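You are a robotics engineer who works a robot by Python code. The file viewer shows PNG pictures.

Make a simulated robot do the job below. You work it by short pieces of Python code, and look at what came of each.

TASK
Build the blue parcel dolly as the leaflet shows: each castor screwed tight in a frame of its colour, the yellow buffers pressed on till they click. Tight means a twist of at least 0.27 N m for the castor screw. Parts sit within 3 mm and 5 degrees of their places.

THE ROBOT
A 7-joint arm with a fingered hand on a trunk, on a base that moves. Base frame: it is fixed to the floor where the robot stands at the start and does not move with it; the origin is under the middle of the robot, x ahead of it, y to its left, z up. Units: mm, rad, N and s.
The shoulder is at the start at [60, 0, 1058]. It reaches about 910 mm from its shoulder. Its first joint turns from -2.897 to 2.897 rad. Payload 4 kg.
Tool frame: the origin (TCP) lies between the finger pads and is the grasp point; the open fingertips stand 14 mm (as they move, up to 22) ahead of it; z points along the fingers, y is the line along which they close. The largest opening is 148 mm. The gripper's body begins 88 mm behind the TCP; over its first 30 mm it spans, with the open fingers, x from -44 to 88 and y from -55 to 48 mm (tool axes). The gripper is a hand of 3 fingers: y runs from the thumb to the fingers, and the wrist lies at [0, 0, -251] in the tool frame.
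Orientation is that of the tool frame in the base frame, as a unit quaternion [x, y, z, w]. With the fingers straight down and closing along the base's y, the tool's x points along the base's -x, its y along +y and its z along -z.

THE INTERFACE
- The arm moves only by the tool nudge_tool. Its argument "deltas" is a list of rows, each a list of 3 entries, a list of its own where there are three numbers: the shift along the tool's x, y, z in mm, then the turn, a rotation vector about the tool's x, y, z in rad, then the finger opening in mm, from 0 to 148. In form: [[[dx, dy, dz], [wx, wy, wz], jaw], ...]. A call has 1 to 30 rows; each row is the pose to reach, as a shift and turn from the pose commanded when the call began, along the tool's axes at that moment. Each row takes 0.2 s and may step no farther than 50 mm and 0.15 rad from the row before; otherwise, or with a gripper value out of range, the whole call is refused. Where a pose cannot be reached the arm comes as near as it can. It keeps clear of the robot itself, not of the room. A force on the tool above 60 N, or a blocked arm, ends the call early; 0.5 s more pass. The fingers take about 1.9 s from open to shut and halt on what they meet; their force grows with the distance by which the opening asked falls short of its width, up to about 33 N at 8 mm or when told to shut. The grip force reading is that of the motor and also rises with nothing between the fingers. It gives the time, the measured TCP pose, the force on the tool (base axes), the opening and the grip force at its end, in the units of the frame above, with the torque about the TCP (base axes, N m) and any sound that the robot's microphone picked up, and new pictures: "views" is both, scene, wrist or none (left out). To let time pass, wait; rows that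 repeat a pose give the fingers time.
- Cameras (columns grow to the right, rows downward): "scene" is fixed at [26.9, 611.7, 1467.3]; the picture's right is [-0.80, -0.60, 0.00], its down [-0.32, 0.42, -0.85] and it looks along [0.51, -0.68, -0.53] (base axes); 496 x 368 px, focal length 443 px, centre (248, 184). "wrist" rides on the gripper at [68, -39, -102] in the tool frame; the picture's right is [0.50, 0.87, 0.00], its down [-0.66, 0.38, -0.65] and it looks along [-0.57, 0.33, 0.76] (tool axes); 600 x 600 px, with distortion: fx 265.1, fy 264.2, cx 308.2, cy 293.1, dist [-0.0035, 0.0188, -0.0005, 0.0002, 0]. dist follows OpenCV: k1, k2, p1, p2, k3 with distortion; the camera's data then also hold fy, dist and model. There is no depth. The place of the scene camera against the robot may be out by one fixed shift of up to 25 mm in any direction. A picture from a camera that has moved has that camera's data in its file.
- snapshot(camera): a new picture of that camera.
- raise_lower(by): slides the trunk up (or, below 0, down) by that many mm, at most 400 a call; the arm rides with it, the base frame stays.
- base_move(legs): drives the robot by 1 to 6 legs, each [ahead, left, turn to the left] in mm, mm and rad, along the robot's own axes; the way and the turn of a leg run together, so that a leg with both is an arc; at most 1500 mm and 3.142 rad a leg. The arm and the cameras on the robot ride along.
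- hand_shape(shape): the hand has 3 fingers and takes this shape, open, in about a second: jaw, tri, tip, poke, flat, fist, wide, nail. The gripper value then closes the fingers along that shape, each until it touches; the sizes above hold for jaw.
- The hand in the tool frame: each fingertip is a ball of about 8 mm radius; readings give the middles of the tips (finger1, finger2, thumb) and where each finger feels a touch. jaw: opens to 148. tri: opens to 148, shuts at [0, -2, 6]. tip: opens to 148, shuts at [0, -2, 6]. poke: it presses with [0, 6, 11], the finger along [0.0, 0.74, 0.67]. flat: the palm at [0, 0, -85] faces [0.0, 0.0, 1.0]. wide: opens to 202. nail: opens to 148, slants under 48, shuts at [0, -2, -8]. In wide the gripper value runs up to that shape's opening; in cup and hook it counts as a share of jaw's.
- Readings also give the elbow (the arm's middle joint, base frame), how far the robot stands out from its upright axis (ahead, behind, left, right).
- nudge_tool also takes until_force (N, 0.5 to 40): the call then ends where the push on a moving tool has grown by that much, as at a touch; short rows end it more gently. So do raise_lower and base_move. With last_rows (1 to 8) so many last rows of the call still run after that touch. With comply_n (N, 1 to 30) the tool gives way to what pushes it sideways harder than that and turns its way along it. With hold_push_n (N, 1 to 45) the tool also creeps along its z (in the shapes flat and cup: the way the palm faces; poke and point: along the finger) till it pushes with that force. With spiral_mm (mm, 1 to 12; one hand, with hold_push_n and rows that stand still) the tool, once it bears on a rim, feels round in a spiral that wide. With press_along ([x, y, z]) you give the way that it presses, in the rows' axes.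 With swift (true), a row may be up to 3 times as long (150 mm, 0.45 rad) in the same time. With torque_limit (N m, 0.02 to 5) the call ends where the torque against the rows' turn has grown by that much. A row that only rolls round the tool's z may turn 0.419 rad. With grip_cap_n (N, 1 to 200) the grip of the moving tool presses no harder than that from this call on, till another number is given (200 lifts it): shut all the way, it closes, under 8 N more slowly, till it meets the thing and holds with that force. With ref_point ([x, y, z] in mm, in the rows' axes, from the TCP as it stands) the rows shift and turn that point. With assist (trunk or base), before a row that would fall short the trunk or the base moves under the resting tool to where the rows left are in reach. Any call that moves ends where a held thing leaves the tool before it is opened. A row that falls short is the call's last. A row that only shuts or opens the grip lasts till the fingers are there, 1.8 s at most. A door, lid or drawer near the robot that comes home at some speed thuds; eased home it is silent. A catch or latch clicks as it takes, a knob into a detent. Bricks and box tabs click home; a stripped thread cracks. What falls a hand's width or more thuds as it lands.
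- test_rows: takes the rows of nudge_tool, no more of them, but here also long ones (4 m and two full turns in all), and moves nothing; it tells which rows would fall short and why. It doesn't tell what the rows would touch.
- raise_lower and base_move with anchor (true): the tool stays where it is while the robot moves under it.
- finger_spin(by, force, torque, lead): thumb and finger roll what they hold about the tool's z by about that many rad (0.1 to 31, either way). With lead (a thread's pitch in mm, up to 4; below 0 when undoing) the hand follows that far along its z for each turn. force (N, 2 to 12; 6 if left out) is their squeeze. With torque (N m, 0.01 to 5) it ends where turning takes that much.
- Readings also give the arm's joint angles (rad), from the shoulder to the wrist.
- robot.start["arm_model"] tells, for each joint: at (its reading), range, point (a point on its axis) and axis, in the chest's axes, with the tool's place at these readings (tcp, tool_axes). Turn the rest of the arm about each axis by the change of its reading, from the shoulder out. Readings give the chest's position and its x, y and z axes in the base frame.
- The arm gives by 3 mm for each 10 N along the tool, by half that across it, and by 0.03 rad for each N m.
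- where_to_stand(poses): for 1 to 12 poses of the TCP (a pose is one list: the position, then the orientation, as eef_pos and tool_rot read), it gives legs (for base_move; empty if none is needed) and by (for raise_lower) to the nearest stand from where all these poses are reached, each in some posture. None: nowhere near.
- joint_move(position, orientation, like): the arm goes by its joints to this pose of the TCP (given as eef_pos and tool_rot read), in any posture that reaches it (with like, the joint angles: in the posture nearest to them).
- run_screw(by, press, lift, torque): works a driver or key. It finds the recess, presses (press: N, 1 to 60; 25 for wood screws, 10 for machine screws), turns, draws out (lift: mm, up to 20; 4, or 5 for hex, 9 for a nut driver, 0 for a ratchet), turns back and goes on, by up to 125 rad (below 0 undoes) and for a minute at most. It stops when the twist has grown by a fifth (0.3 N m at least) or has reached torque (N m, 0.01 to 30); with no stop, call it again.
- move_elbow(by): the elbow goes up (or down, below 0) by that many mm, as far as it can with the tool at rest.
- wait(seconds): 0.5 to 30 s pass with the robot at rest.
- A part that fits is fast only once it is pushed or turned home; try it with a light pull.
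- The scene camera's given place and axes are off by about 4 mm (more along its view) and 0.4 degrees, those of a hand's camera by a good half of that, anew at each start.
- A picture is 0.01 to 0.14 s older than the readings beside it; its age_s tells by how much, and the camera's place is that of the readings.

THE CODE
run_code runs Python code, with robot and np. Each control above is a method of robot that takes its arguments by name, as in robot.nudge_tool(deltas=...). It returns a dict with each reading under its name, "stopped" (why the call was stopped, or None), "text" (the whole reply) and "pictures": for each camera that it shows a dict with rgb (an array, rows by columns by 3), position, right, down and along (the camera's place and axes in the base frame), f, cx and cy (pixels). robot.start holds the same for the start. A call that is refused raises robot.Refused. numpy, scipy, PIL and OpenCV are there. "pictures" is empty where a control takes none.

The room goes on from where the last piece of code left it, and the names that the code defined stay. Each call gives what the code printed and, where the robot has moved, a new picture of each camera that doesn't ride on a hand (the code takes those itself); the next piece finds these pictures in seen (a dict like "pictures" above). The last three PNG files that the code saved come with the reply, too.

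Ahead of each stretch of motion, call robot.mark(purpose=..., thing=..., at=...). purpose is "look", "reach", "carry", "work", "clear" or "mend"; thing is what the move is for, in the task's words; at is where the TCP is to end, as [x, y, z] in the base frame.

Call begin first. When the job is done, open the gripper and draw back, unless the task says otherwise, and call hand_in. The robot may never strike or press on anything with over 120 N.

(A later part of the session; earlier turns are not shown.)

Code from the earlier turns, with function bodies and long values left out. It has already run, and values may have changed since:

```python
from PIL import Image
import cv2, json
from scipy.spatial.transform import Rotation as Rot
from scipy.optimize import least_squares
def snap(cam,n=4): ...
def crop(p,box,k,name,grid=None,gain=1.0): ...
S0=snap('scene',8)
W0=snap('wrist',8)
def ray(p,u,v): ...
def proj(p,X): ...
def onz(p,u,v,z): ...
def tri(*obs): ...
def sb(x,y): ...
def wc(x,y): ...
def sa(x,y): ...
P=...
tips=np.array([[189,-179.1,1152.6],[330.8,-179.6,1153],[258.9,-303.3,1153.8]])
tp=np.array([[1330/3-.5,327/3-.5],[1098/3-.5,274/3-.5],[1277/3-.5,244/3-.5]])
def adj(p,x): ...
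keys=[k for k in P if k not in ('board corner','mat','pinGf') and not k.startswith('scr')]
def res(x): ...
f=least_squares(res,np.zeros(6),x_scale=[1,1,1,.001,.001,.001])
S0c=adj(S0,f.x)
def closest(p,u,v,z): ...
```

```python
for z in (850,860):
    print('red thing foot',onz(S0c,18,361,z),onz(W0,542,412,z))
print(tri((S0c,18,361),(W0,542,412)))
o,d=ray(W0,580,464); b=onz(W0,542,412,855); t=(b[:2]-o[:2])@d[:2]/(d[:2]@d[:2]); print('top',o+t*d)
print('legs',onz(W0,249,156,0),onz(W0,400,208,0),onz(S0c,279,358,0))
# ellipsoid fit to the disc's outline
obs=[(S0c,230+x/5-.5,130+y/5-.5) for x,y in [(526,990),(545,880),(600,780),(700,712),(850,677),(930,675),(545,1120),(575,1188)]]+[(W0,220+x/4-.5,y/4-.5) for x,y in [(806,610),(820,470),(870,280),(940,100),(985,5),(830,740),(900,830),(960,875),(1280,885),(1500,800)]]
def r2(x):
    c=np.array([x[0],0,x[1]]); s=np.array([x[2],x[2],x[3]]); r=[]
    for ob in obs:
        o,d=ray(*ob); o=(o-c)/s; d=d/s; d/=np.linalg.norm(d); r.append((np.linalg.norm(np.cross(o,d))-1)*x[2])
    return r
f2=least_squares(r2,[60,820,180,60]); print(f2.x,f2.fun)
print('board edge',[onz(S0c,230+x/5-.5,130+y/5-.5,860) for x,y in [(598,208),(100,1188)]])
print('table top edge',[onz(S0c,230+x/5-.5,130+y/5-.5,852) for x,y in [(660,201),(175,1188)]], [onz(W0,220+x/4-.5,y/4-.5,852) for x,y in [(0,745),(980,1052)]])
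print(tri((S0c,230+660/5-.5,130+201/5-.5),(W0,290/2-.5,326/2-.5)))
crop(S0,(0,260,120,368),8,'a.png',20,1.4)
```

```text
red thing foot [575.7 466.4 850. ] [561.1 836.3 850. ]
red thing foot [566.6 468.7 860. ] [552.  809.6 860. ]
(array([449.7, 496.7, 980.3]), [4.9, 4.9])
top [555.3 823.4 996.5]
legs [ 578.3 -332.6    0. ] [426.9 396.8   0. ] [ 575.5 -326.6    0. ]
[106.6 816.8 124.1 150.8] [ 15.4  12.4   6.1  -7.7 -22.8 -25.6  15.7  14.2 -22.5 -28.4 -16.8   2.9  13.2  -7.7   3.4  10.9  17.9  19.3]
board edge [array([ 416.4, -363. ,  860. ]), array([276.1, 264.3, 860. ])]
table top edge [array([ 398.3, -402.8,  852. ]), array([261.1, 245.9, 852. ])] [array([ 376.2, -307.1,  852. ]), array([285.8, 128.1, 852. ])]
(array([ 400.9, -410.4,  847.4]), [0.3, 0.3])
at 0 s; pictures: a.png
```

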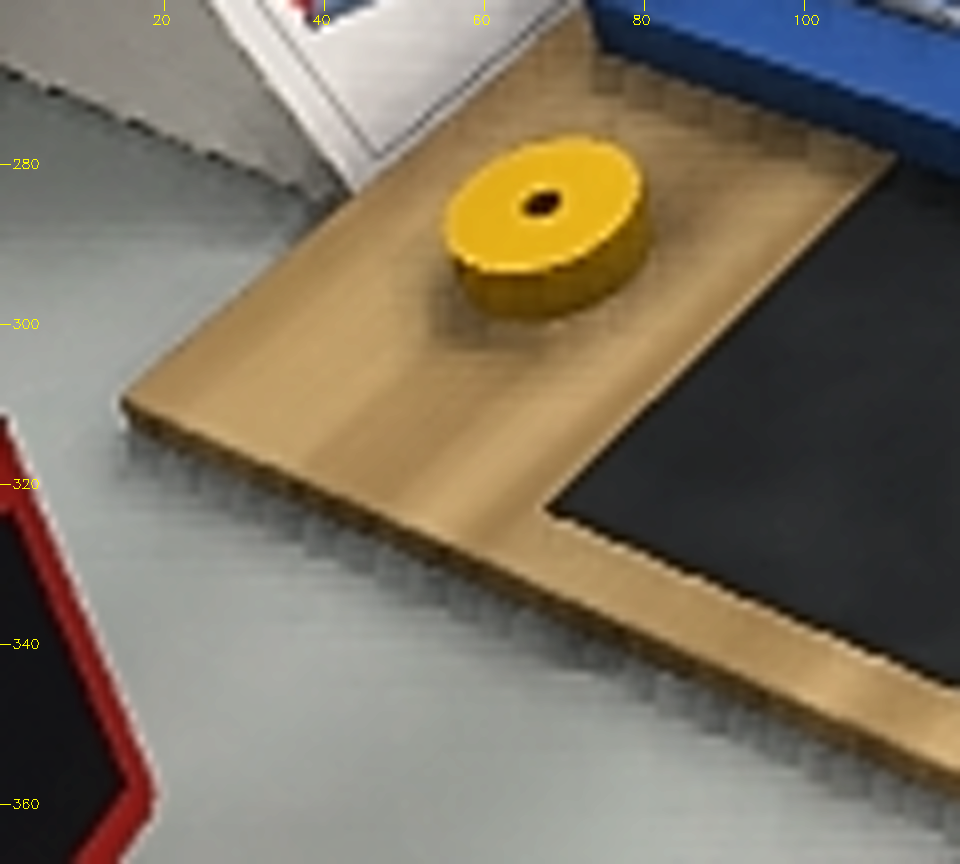

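```python
n=np.array([np.cos(np.radians(12.1)),np.sin(np.radians(12.1)),0])
print('edge',n@[400.9,-410.4,0],n@onz(S0c,230+175/5-.5,130+1188/5-.5,848),n@onz(W0,220+980/4-.5,1052/4-.5,848))
for z in (760,800,830,850,880,900):
    print(z,[round(n@onz(*ob,z)) for ob in obs])
def r3(x):
    c=np.array([x[0],0,x[1]]); s=np.array([x[2],x[3],x[4]]); r=[]
    for ob in obs:
        o,d=ray(*ob); o=(o-c)/s; d=d/s; d/=np.linalg.norm(d); r.append((np.linalg.norm(np.cross(o,d))-1)*x[2])
    return r
f3=least_squares(r3,[60,820,180,180,60]); print(f3.x,f3.fun)
for a in [(0,312),(18,359)]:
    for b in [(542,412),(580,464),(567,447),(566,470),(548,468),(536,447),(560,462),(545,417)]:
        print(a,b,*tri((S0c,*a),(W0,*b)))
```

```text
edge 305.96584140079676 307.8422687033438 308.0616845609879
760 [241, 249, 243, 212, 155, 122, 219, 202, 180, 135, 82, 40, 20, 223, 250, 260, 218, 156]
800 [236, 244, 237, 209, 155, 124, 215, 199, 176, 135, 86, 47, 29, 216, 240, 250, 211, 154]
830 [232, 239, 233, 206, 155, 125, 212, 197, 173, 135, 89, 53, 35, 210, 233, 242, 205, 153]
850 [230, 236, 231, 204, 154, 126, 210, 196, 171, 135, 91, 56, 40, 207, 228, 237, 202, 152]
880 [226, 232, 227, 201, 154, 127, 207, 193, 168, 134, 94, 62, 47, 201, 221, 229, 197, 150]
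900 [223, 229, 224, 200, 154, 128, 205, 192, 166, 134, 96, 65, 51, 197, 216, 224, 193, 149]
[ 191.9 1122.3   -0.   248.  -290.7] [ 0.  0.  0.  0. -0. -0. -0. -0. -0. -0. -0. -0. -0. -0. -0. -0. -0. -0.]
(0, 312) (542, 412) [ 464.7  483.1 1008.8] [35.4, 35.4]
(0, 312) (580, 464) [ 444.4  496.1 1075.5] [0.8, 0.8]
(0, 312) (567, 447) [ 451.3  492.8 1055.3] [9.8, 9.8]
(0, 312) (566, 470) [ 463.4  492.3 1072.7] [11.4, 11.4]
(0, 312) (548, 468) [ 484.8  487.2 1061.1] [17.0, 17.0]
(0, 312) (536, 447) [ 491.6  484.3 1035.2] [2.2, 2.2]
(0, 312) (560, 462) [ 467.1  491.  1063.1] [6.7, 6.7]
(0, 312) (545, 417) [ 463.5  484.7 1015.5] [31.2, 31.2]
(18, 359) (542, 412) [450.  495.6 981.4] [5.9, 5.9]
(18, 359) (580, 464) [ 427.2  505.2 1055.4] [27.7, 27.7]
(18, 359) (567, 447) [ 434.7  502.8 1033.2] [18.0, 18.0]
(18, 359) (566, 470) [ 444.7  500.9 1053.2] [39.2, 39.2]
(18, 359) (548, 468) [ 464.7  495.6 1041.3] [45.9, 45.9]
(18, 359) (536, 447) [ 472.7  494.  1012.7] [32.2, 32.2]
(18, 359) (560, 462) [ 448.6  500.  1042.6] [34.8, 34.8]
(18, 359) (545, 417) [448.4 496.7 988.9] [1.9, 1.9]
at 0 s; pictures: none, as the robot has not moved
```

```python
robot.mark(purpose='reach',thing='red castor',at=[260,-220,1239])
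r=robot.raise_lower(by=80); print(r['text'])
S1=snap('scene',4); W1=snap('wrist',6)
crop(W1,(0,0,600,600),2,'a.png',50,1.2)
crop(S1,(230,130,496,368),5,'b.png',20,1.4)
print(S1['position'])
```

```text
clock: 1.5
eef_pos: [258.8, -219.8, 1238.6]
tool_rot: [0.0, 1.0, 0.0, 0.0]
wrist_force: [0.4, -0.6, 0.6]
wrist_torque: [-0.01, -0.01, 0.02]
opening: 147.9
grasp_force: 0.1
shape: jaw
fingertips: [[70.7, 41.3, 6.4], [-71.1, 40.8, 6.0], [0.8, -82.9, 5.2]]
joint angles: [0.283, -0.218, -0.45, 1.831, -0.094, 1.508, -2.288]
elbow: [16.7, -2.4, 1475.5]
trunk travel left (down, up): [-573.0, 17.0]
robot x, y, heading: [-2.1, -1.2, -0.002]
stands out: [342.0, 285.0, 320.0, 311.0]
chest position: [-0.6, 0.8, 1137.9]
chest axes: [[1.0, 0.0, 0.0001], [0.0, 1.0, -0.0001], [-0.0001, 0.0001, 1.0]]
[  26.9  611.7 1467.3]
at 2 s; pictures: scene, a.png, b.png
```

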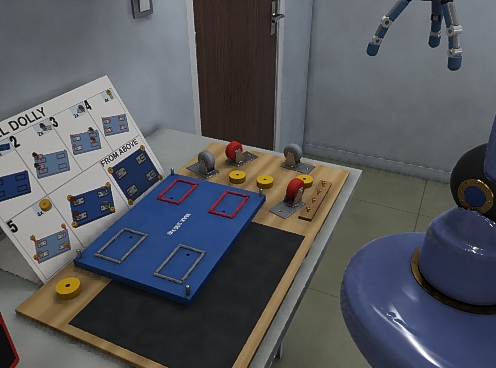

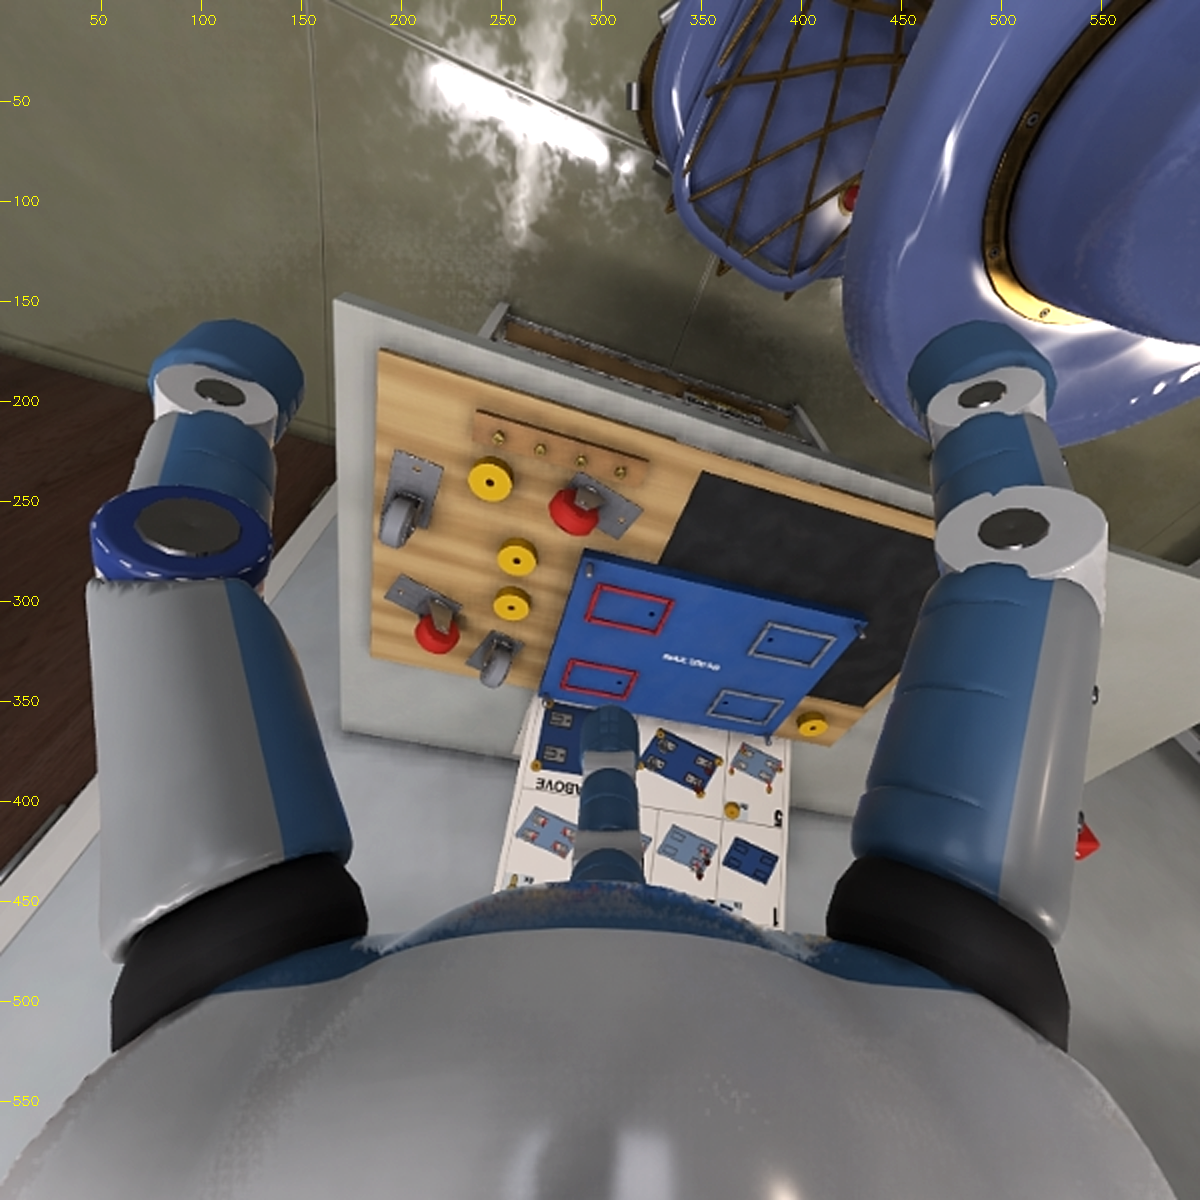

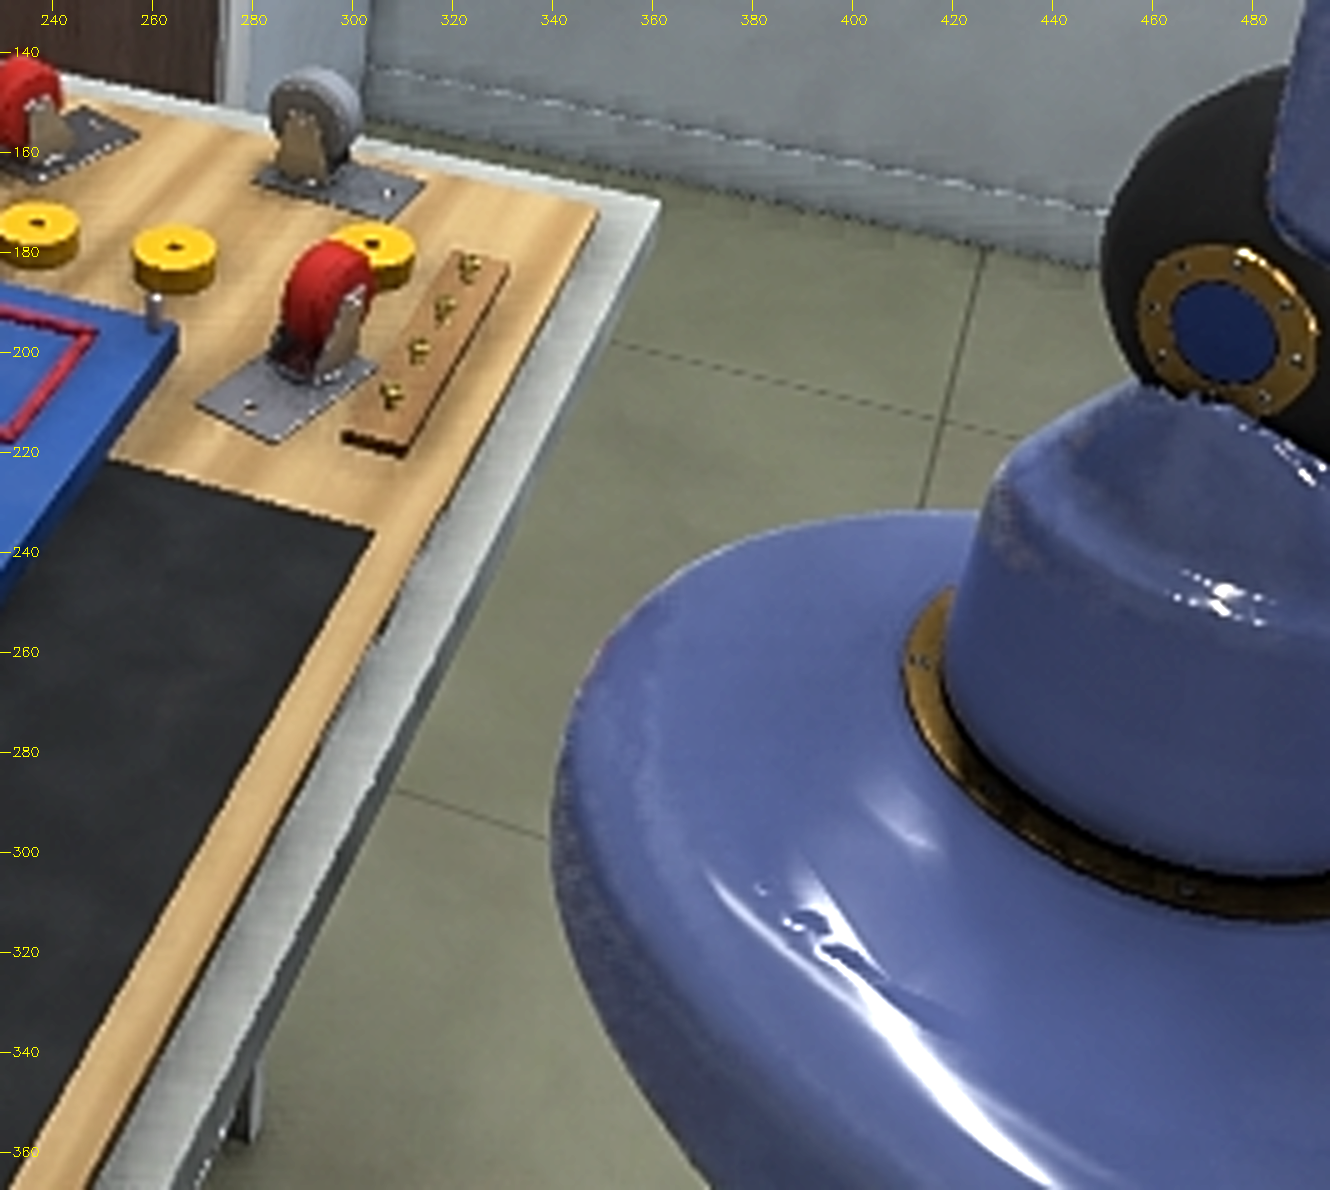

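```python
print([round(n@onz(S0c,230+x/5-.5,130+y/5-.5,848)) for x,y in [(552,820),(560,750),(590,665),(565,930),(620,1060)]])
robot.mark(purpose='reach',thing='red castor',at=[304,-210,1239])
r=robot.base_move(legs=[[45,10,0]]); print(r['text'])
W2=snap('wrist',6); print(W2['position'])
def adjW(p): return p
X={k:tri((S0c,*a),(W0,*b))[0] for k,(a,b) in P.items()}
def overlay(p,pts,box,k,name,lines=(),gain=1.2,grid=20):
    c=crop(p,box,k,name,grid,gain)
    f=lambda q:(int(round(((q[0]-box[0]+.5)*k-.5)*16)),int(round(((q[1]-box[1]+.5)*k-.5)*16)))
    if len(pts):
        for q in proj(p,pts): cv2.circle(c,f(q),3*16,(0,255,0),1,cv2.LINE_AA,4)
    for L in lines:
        q=proj(p,L)
        for a,b in zip(q[:-1],q[1:]): cv2.line(c,f(a),f(b),(0,255,0),1,cv2.LINE_AA,4)
    Image.fromarray(c).save(name)
overlay(W2,list(X.values()),(160,130,460,430),4,'a.png')
```

```text
[242, 249, 250, 224, 194]
clock: 2.9
eef_pos: [305.2, -209.4, 1240.2]
tool_rot: [0.0, 1.0, 0.0, 0.0]
wrist_force: [-1.0, -0.5, 0.6]
wrist_torque: [0.04, -0.03, -0.03]
opening: 147.9
grasp_force: 0.0
shape: jaw
fingertips: [[70.7, 41.3, 6.4], [-71.1, 40.8, 6.0], [0.8, -82.9, 5.2]]
joint angles: [0.283, -0.218, -0.45, 1.831, -0.094, 1.51, -2.288]
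elbow: [61.7, 3.9, 1472.0]
trunk travel left (down, up): [-573.0, 17.0]
robot x, y, heading: [44.6, 9.5, -0.001]
stands out: [341.0, 320.0, 320.0, 311.0]
chest position: [45.8, 10.1, 1138.5]
chest axes: [[1.0, 0.0, 0.0003], [0.0, 1.0, 0.0], [-0.0003, 0.0, 1.0]]
[ 234.5 -249.9 1341.3]
at 3 s; pictures: scene, a.png
```

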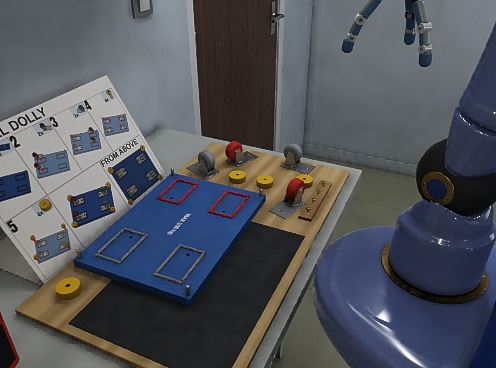

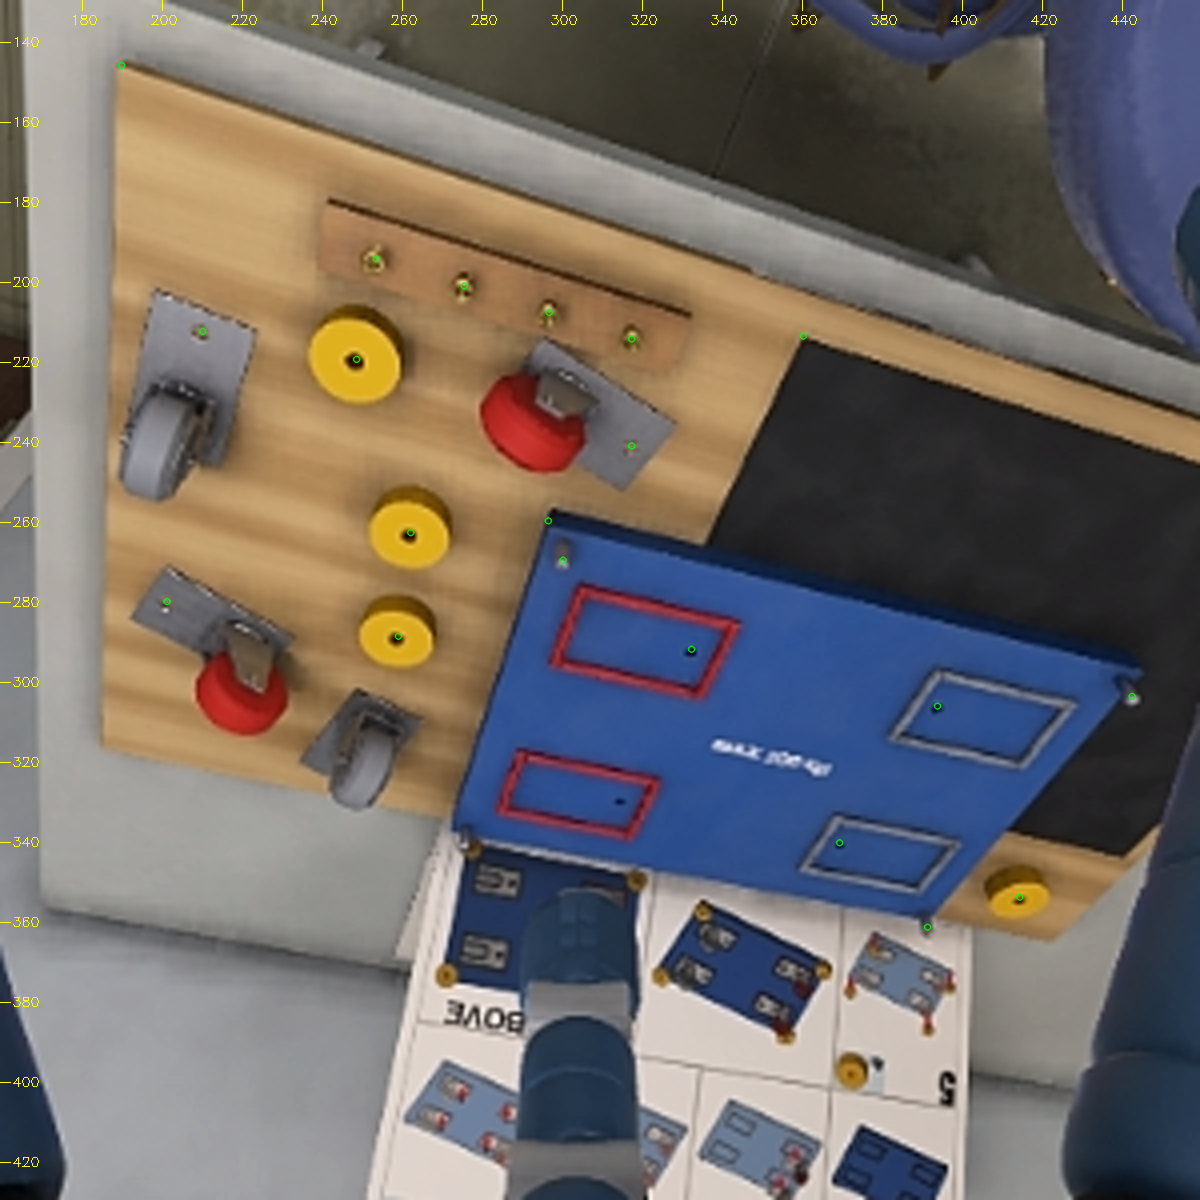

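```python
def ortho(p,c,half,z,k,name=None,gain=1.3,grid=20,lines=()):
    # picture right = base -y, picture down = base -x
    hx,hy=half if hasattr(half,'__len__') else (half,half)
    xs=c[0]+hx-(np.arange(int(2*hx*k))+.5)/k; ys=c[1]+hy-(np.arange(int(2*hy*k))+.5)/k
    Xg,Yg=np.meshgrid(xs,ys,indexing='ij'); q=proj(p,np.stack([Xg.ravel(),Yg.ravel(),np.full(Xg.size,z)],1)).reshape(*Xg.shape,2).astype(np.float32)
    im=cv2.remap(p['rgb'],q[...,0],q[...,1],cv2.INTER_CUBIC); im=np.clip(im*gain,0,255).astype(np.uint8)
    if grid:
        for x in range(int(c[0]-hx)//grid*grid+grid,int(c[0]+hx),grid):
            Y=int((c[0]+hx-x)*k); cv2.line(im,(0,Y),(8,Y),(255,255,0),1); cv2.putText(im,str(x),(10,Y+4),0,0.4,(255,255,0),1)
        for y in range(int(c[1]-hy)//grid*grid+grid,int(c[1]+hy),grid):
            U=int((c[1]+hy-y)*k); cv2.line(im,(U,0),(U,8),(255,255,0),1); cv2.putText(im,str(y),(U-14,20),0,0.4,(255,255,0),1)
    for L in lines:
        pts=np.array([[((c[1]+hy-a[1])*k-.5)*16,((c[0]+hx-a[0])*k-.5)*16] for a in L]).round().astype(np.int32)
        cv2.polylines(im,[pts],False,(0,255,0),1,cv2.LINE_AA,4)
    if name: Image.fromarray(im).save(name)
    return im
ortho(W0,(580,-200),(200,170),863,3,'a.png'); ortho(S0c,(580,-200),(200,170),863,3,'b.png'); ortho(W2,(600,80),(190,230),880,3,'c.png');
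```

```text
at 3 s; pictures: a.png, b.png, c.png
```

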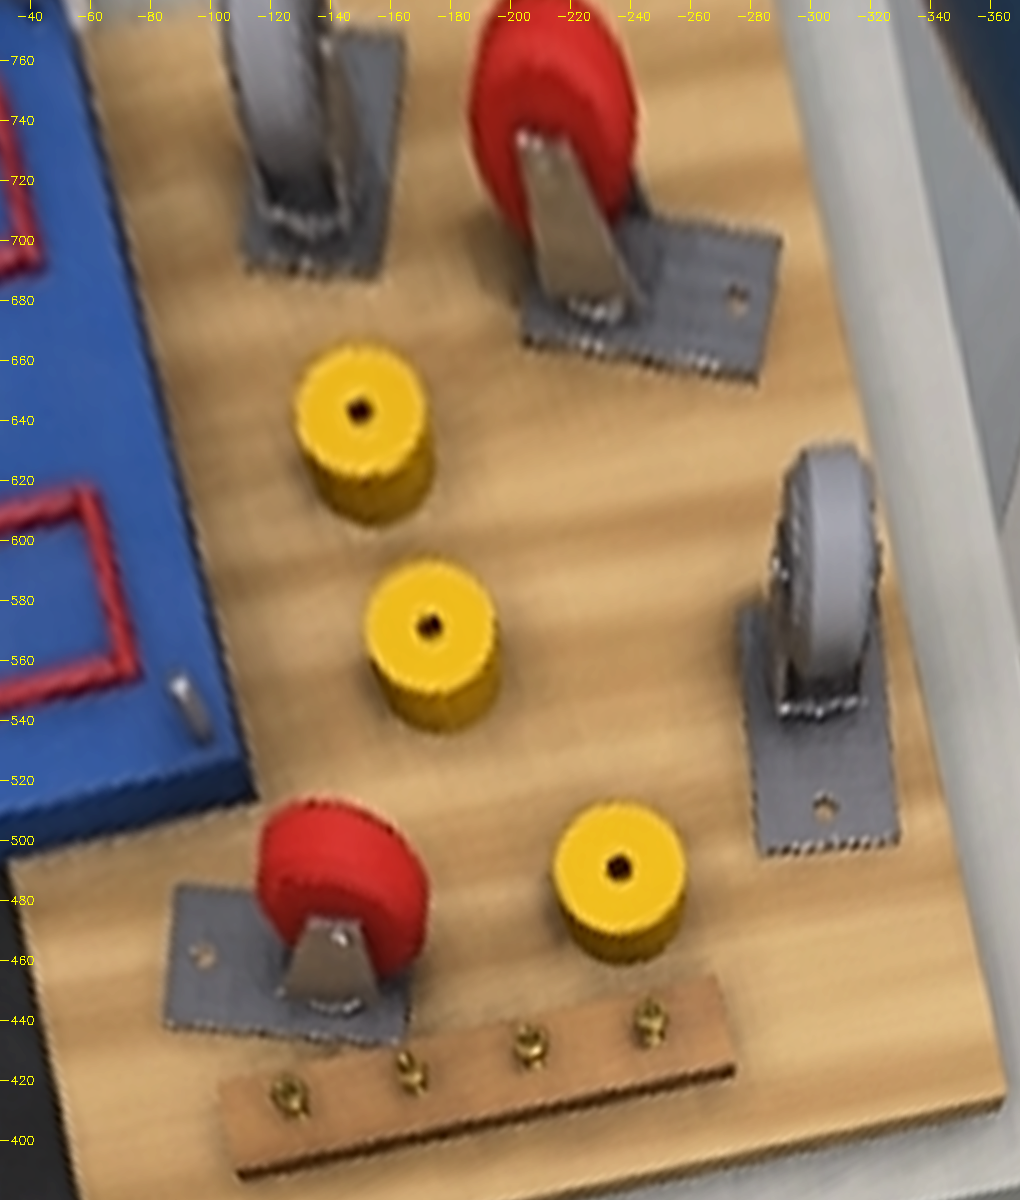

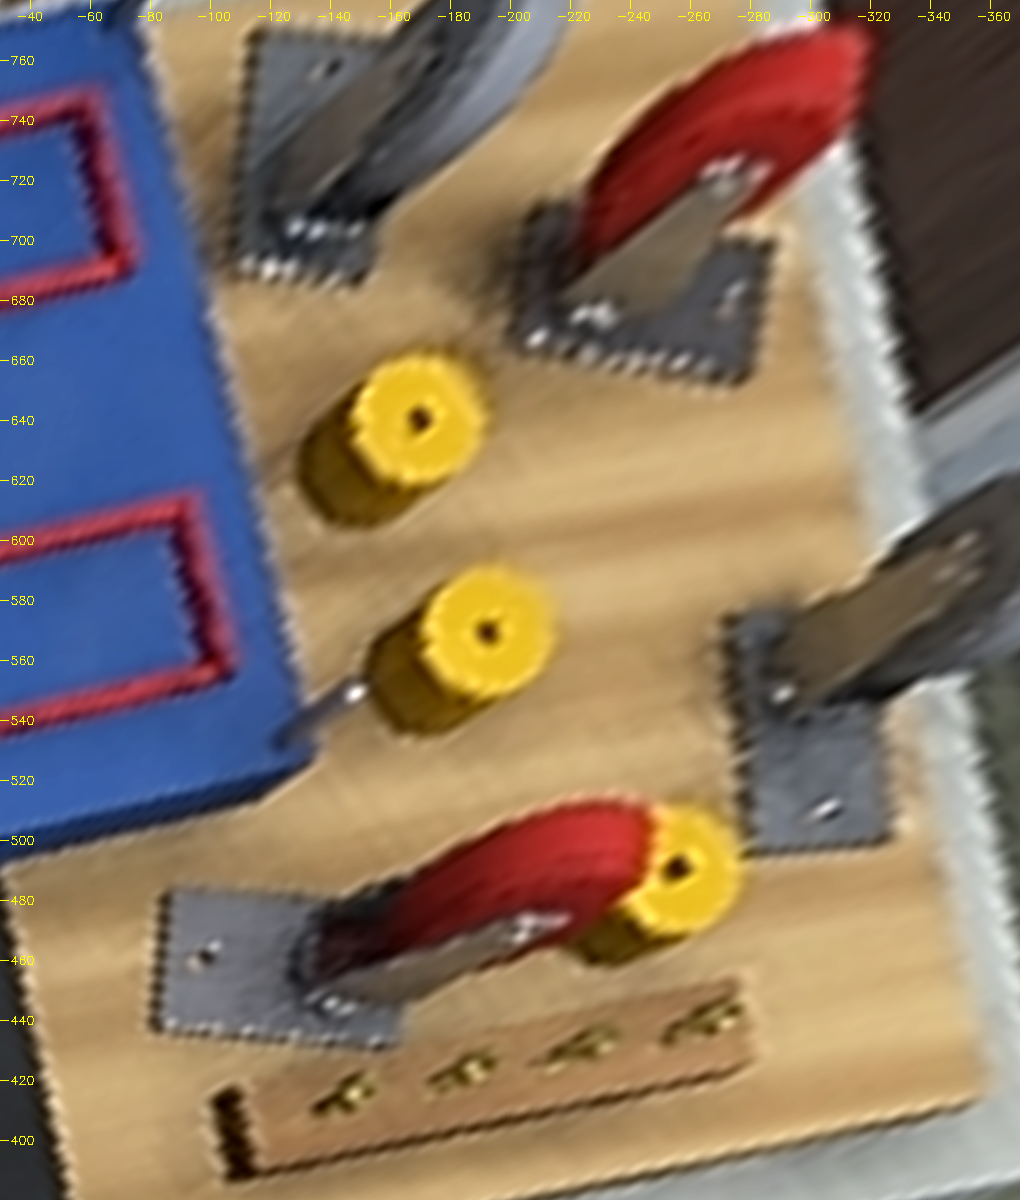

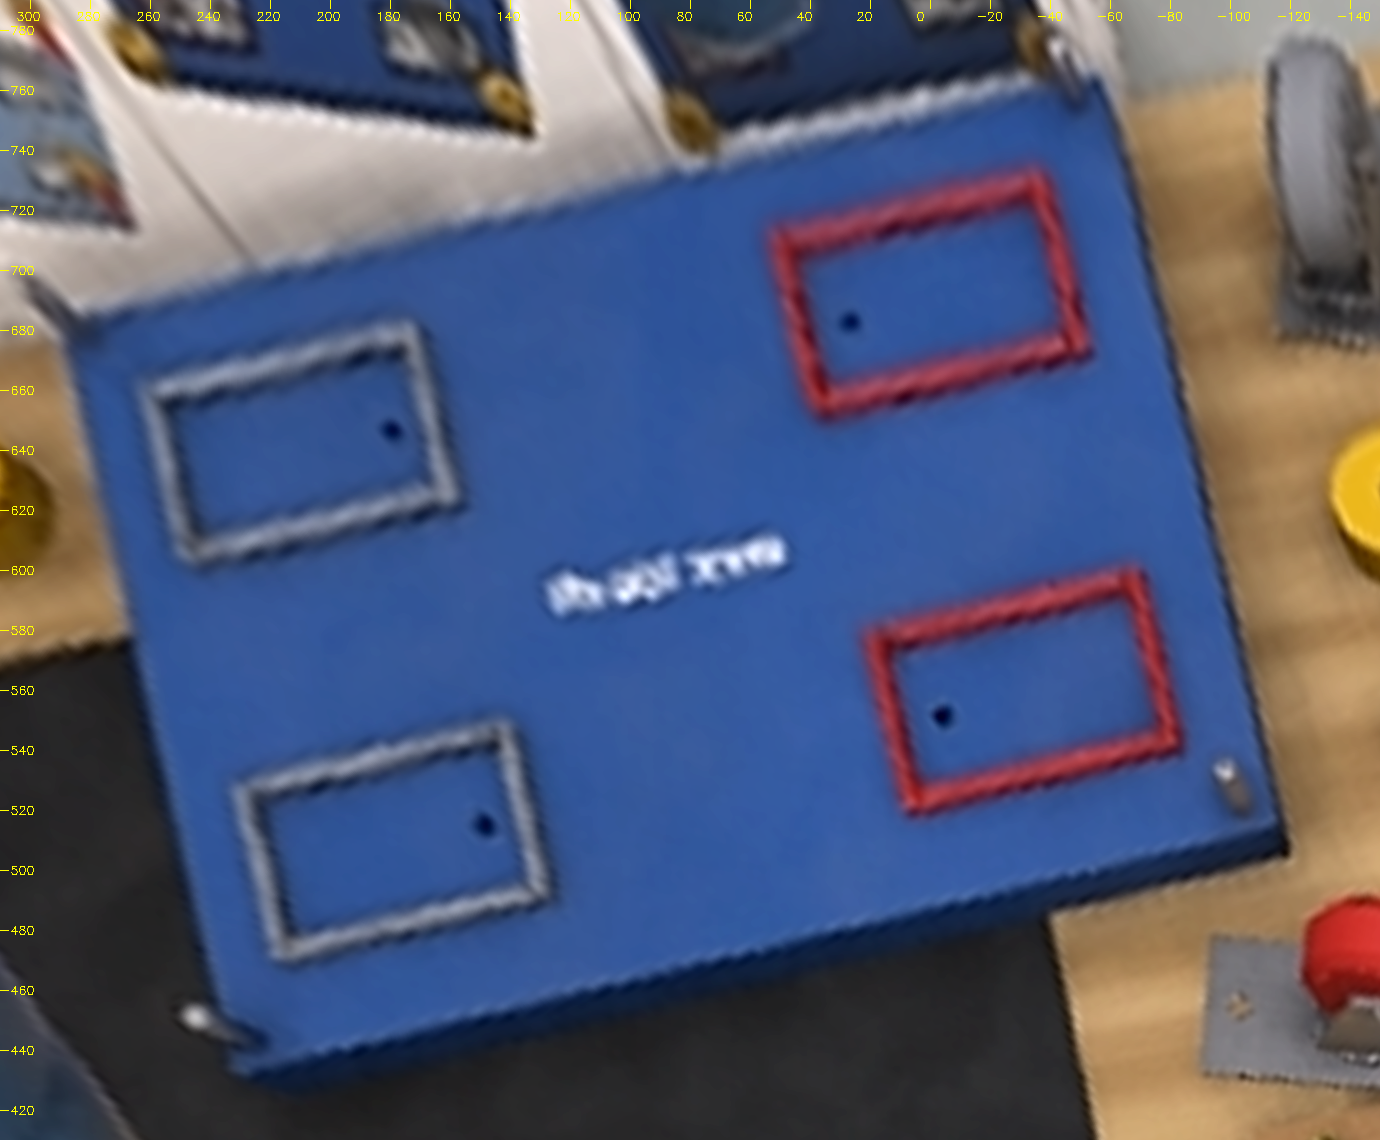

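```python
def o2(p,U,V,c=(580,-200),half=(200,170),k=3,z=863):
    return (p,*proj(p,[c[0]+half[0]-V/k,c[1]+half[1]-U/k,z])[0])
print('axle redA',tri(o2(W0,342,937),o2(S0c,525,932)))
print('axle redB',tri(o2(W0,527,143),o2(S0c,718,180)))
def castor_lines(c,yaw,trail,z0=860,ax=38,R=25,hw=11,fw=15,off=-16):
    u=np.array([np.cos(yaw),np.sin(yaw),0]); v=np.array([-u[1],u[0],0]); Z=np.array([0,0,1.]); o=np.array([c[0],c[1],z0])
    L=[[o+a*40*u+b*23*v+3*Z for a,b in [(1,1),(1,-1),(-1,-1),(-1,1),(1,1)]]]
    t=np.linspace(0,2*np.pi,40)
    L.append([o+28*u+3*Z+3.3*(np.cos(a)*u+np.sin(a)*v) for a in t])
    for s in (1,-1): L.append([o+(off-trail)*u+s*hw*v+ax*Z+R*(np.cos(a)*u+np.sin(a)*Z) for a in t])
    return L
C={'redA':((459.5,-126),np.radians(86.5),6),'redB':((684.5,-247.5),np.radians(-98),6),'greyA':((538,-302),np.radians(186),0),'greyB':((729,-137),np.radians(-5),0)}
Ls=sum([castor_lines(*v) for v in C.values()],[])
overlay(W0,[],(165,230,335,385),8,'a.png',Ls); overlay(S0c,[],(175,130,335,230),9,'b.png',Ls)
```

```text
axle redA (array([ 441.8, -154.8,  899.7]), [0.1, 0.1])
axle redB (array([ 674.5, -211.3,  903.4]), [1.5, 1.5])
at 3 s; pictures: a.png, b.png
```

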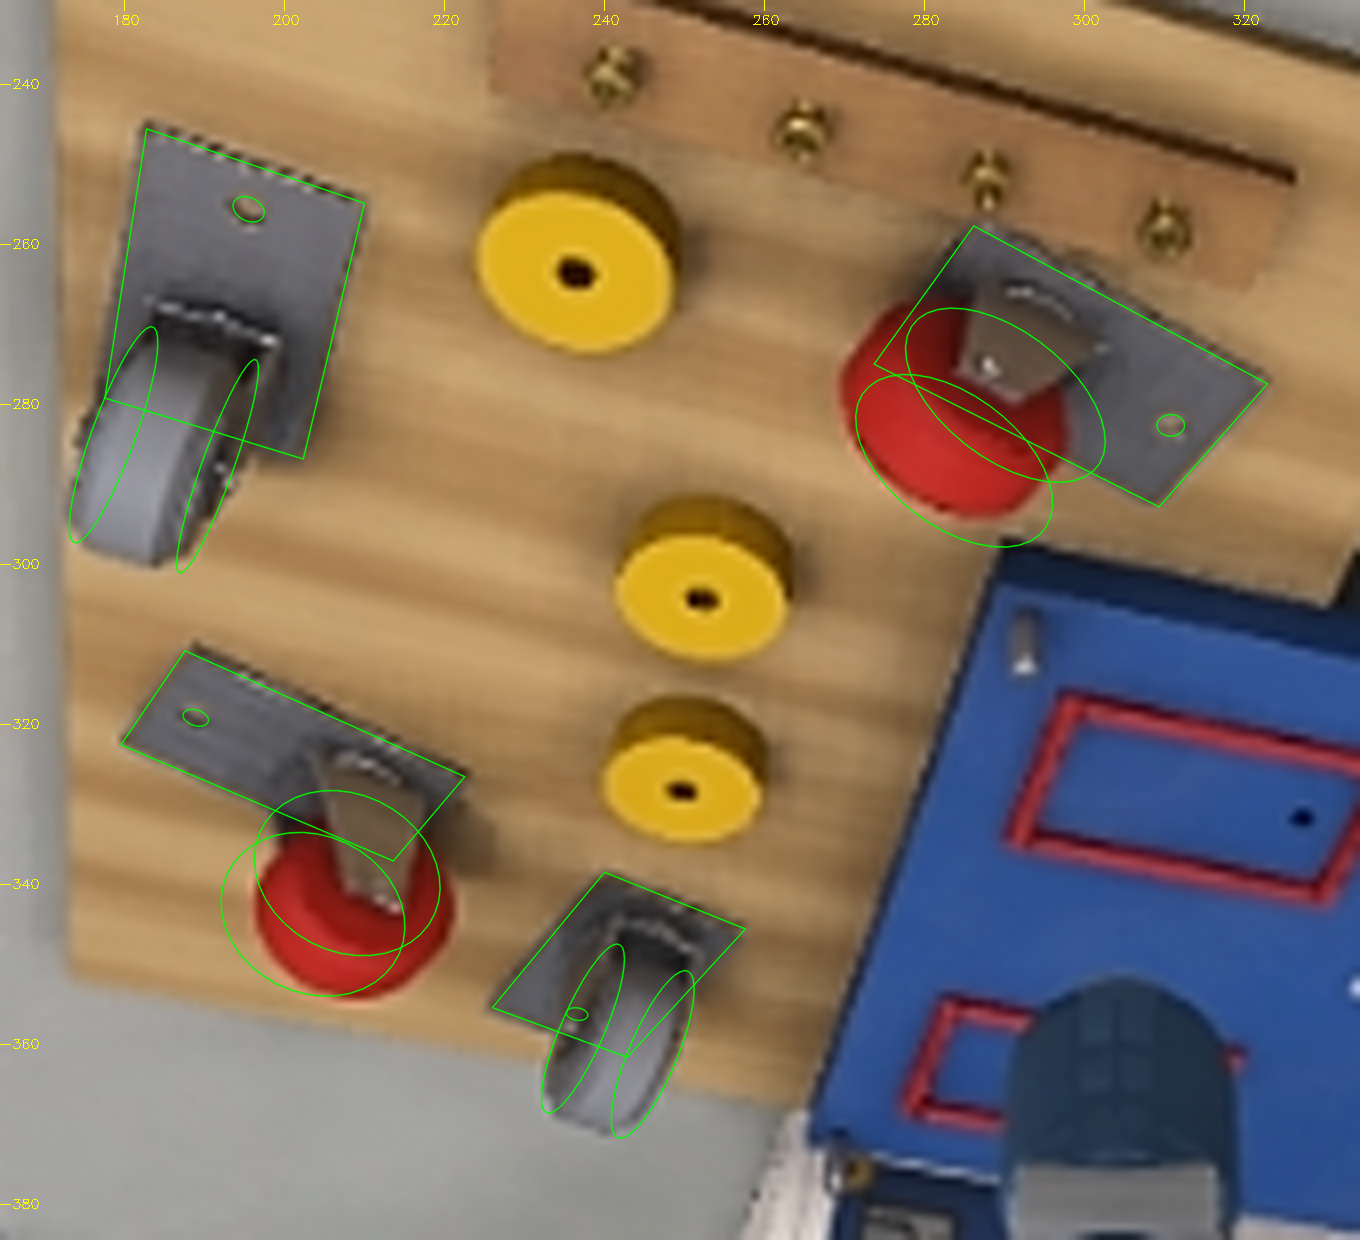

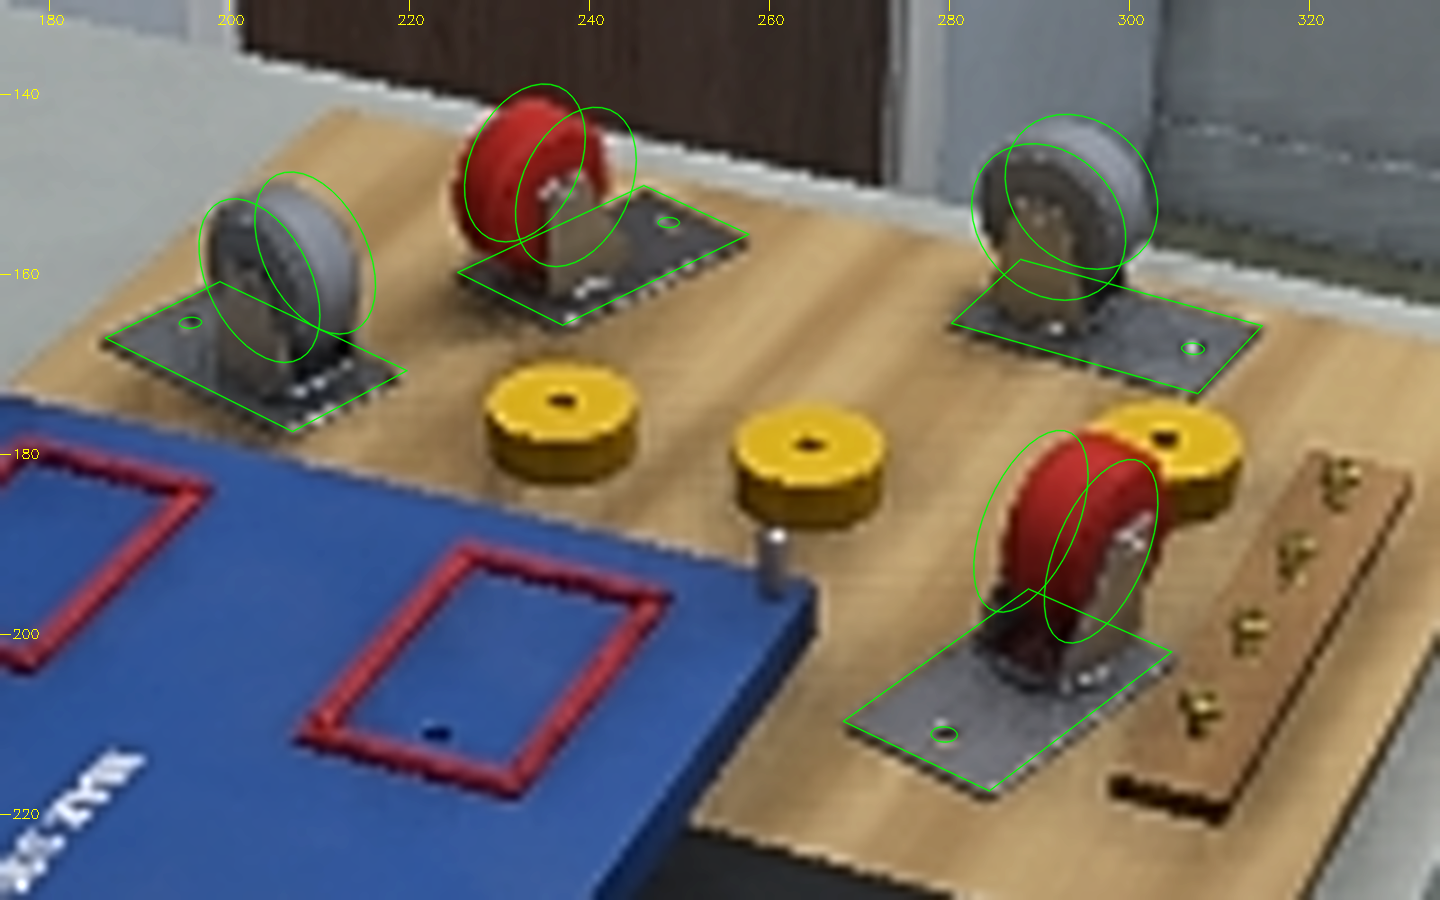

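```python
def Rz(psi):
    a=np.radians(psi); return np.array([[np.cos(a),np.sin(a),0],[np.sin(a),-np.cos(a),0],[0,0,-1.]])
last=r; JAW=148.; VIEWS=[]
def pose(r=None):
    r=r or last; return np.array(r['eef_pos'],float),Rot.from_quat(r['tool_rot']).as_matrix()
def yaw(R): return np.degrees(np.arctan2(R[1,0],R[0,0]))
def brief(r):
    p,R=pose(r); print('pos',p,'yaw %.1f tilt'%yaw(R),np.degrees(R[:2,2]),'F',r['wrist_force'],'T',r['wrist_torque'],'open',r['opening'],'gf',r['grasp_force'],'stop',r['stopped']); print('   q',r['joint angles'],'tips',r['fingertips'])
    for l in r['text'].split('\n'):
        if l.split(':')[0] not in ('clock','eef_pos','tool_rot','wrist_force','wrist_torque','opening','grasp_force','shape','fingertips','joint angles','elbow','trunk travel left (down, up)','robot x, y, heading','stands out','chest position','chest axes'): print('   >',l)
def mkrows(pts,dpsi=None,jaw=None,v=40,w=0.13,rad=35,turn=(0,1),jawspan=(0,1),Rend=None,nmin=2):
    p0,R0=pose(); Pp=[p0]+[np.array(a,float) for a in pts]
    D=[Pp[0]]
    for i in range(1,len(Pp)-1):
        a,b,c=Pp[i-1:i+2]; la,lc=np.linalg.norm(b-a),np.linalg.norm(c-b)
        s=b+(a-b)/la*min(rad,la*.5); e=b+(c-b)/lc*min(rad,lc*.5)
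        D+=[(1-t)**2*s+2*t*(1-t)*b+t*t*e for t in np.linspace(0,1,12)]
    D.append(Pp[-1]); D=np.array(D); S=np.r_[0,np.cumsum(np.linalg.norm(np.diff(D,axis=0),axis=1))+1e-9*np.arange(1,len(D))]
    if dpsi is None and Rend is None: a=0; lev=np.zeros(3)
    else:
        a=np.radians(dpsi or 0); Rt=Rend if Rend is not None else Rz(yaw(R0)+dpsi)
        lev=Rot.from_matrix(R0.T@Rt@Rot.from_rotvec([0,0,a]).as_matrix()).as_rotvec()
    def ease(t,k=.25):
        t=np.clip(t,0,1); m=1/(1-k)
        return np.where(t<k,m*t*t/(2*k),np.where(t>1-k,1-m*(1-t)**2/(2*k),m*(t-k/2)))
    N=int(max(nmin,np.ceil(S[-1]/v/.75),np.ceil((abs(a)+np.linalg.norm(lev))/w/.87/(turn[1]-turn[0]))))
    j1=JAW if jaw is None else jaw; rows=[]
    for i in range(1,N+1):
        t=i/N; s=float(ease(t))*S[-1]; p=np.array([np.interp(s,S,D[:,k]) for k in range(3)])
        f=float(ease((t-turn[0])/(turn[1]-turn[0]),.13)); Rr=Rot.from_rotvec(lev*f)*Rot.from_rotvec([0,0,-a*f])
        g=np.clip((t-jawspan[0])/(jawspan[1]-jawspan[0]),0,1)
        rows.append([[float(x) for x in R0.T@(p-p0)],[float(x) for x in Rr.as_rotvec()],float(JAW+(j1-JAW)*g)])
    return rows
def run(rows,**kw):
    global last,JAW
    last=robot.nudge_tool(deltas=rows,**kw); JAW=rows[-1][2]; brief(last); return last
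def dyaw(psi,via=0):
    d=(psi-yaw(pose()[1])-via+180)%360-180+via; return d
def look(tag,n=5):
    p=snap('wrist',n); p['r']=last; p['tag']=tag; VIEWS.append(p); return p
W2['r']=r
rows=mkrows([(430,-163,1090),(452,-156,985)],dpsi=dyaw(86.5),jaw=80,rad=80)
print(len(rows),robot.test_rows(deltas=rows)['text'])
robot.mark(purpose='reach',thing='red castor',at=[452,-156,985])
run(rows); A1=look('redA pre')
overlay(A1,[],(0,0,600,600),2,'a.png',castor_lines((459.5,-126),np.radians(86.5),14,ax=40),grid=50)
```

```text
15 every row is in reach
fingertips at the last pose, as now bent (base frame): [[497.0, -88.0, 979.0], [488.0, -230.0, 979.0], [369.0, -151.0, 979.0]]
pos [ 450.2 -157.4  984.2] yaw 86.8 tilt [-0.1  0.2] F [0.0, -0.4, -0.3] T [-0.02, 0.01, 0.01] open 79.9 gf 0.1 stop None
   q [0.183, 0.325, -0.311, 2.084, 0.147, 0.756, -0.529] tips [[41.0, 24.2, 5.5], [-40.7, 24.4, 6.5], [-0.5, -48.5, 6.0]]
   > joints allow a turn about the tool's z of: [4.363, -3.665]
at 6 s; pictures: scene, a.png
```

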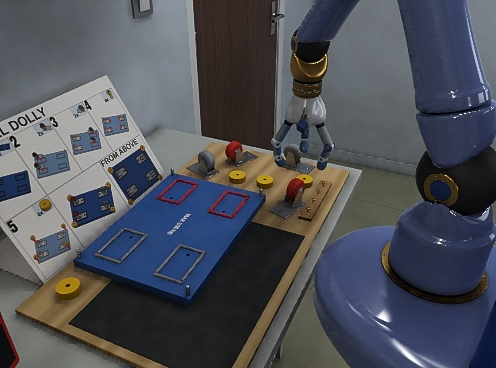

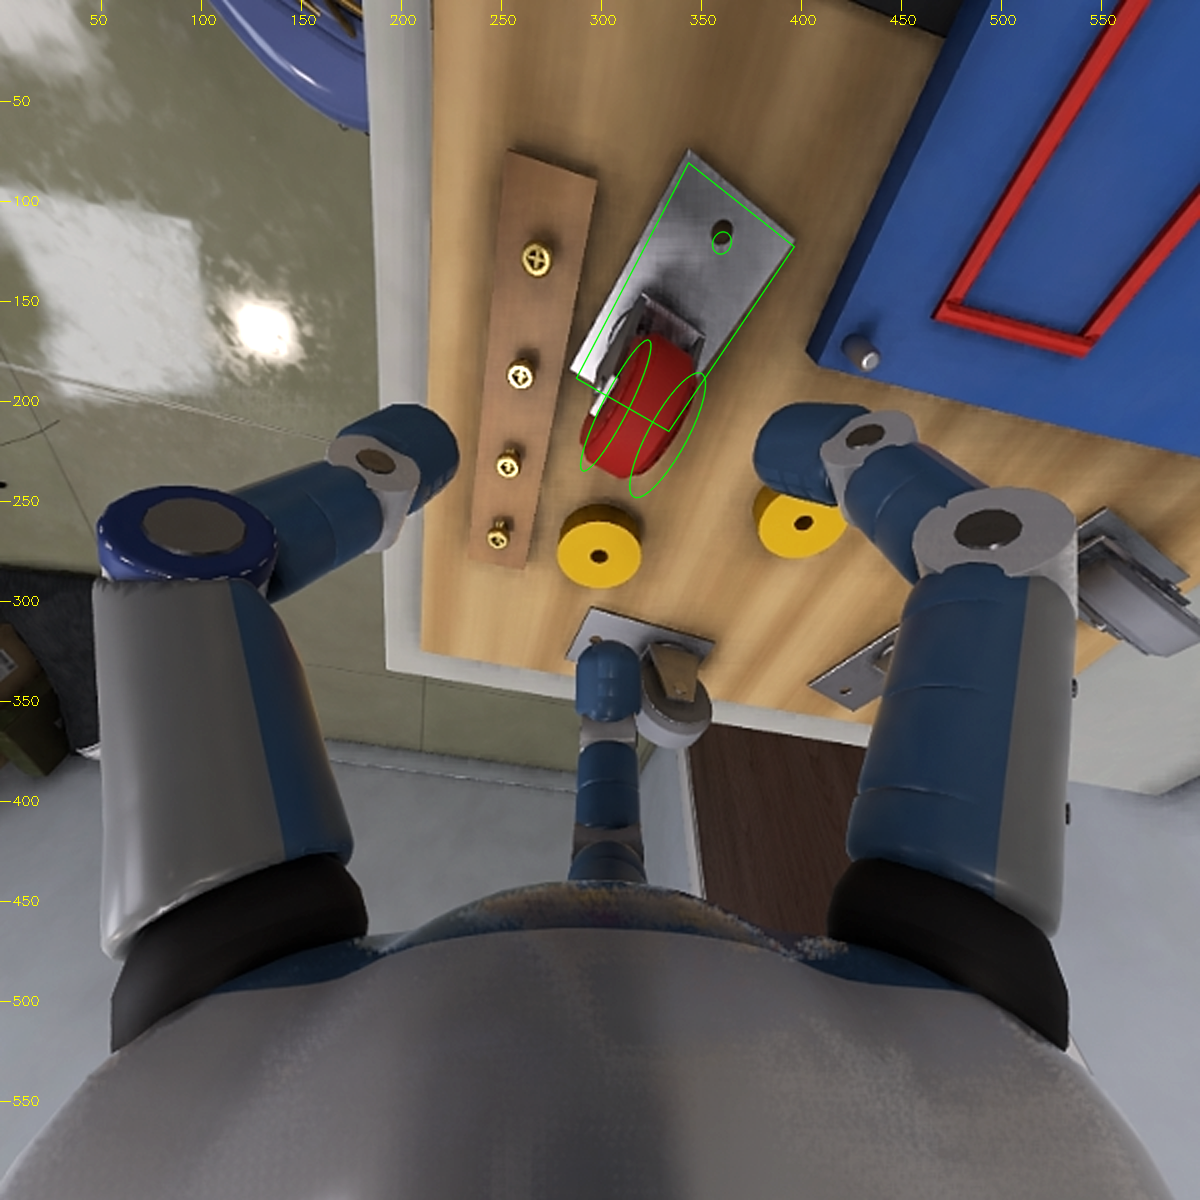

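```python
crop(A1,(235,60,415,250),7,'a.png',10,1.2)
crop(A1,(390,0,600,200),6,'b.png',10,1.2)
crop(A1,(220,230,600,390),4,'c.png',10,1.2)
```

```text
at 6 s; pictures: a.png, b.png, c.png
```

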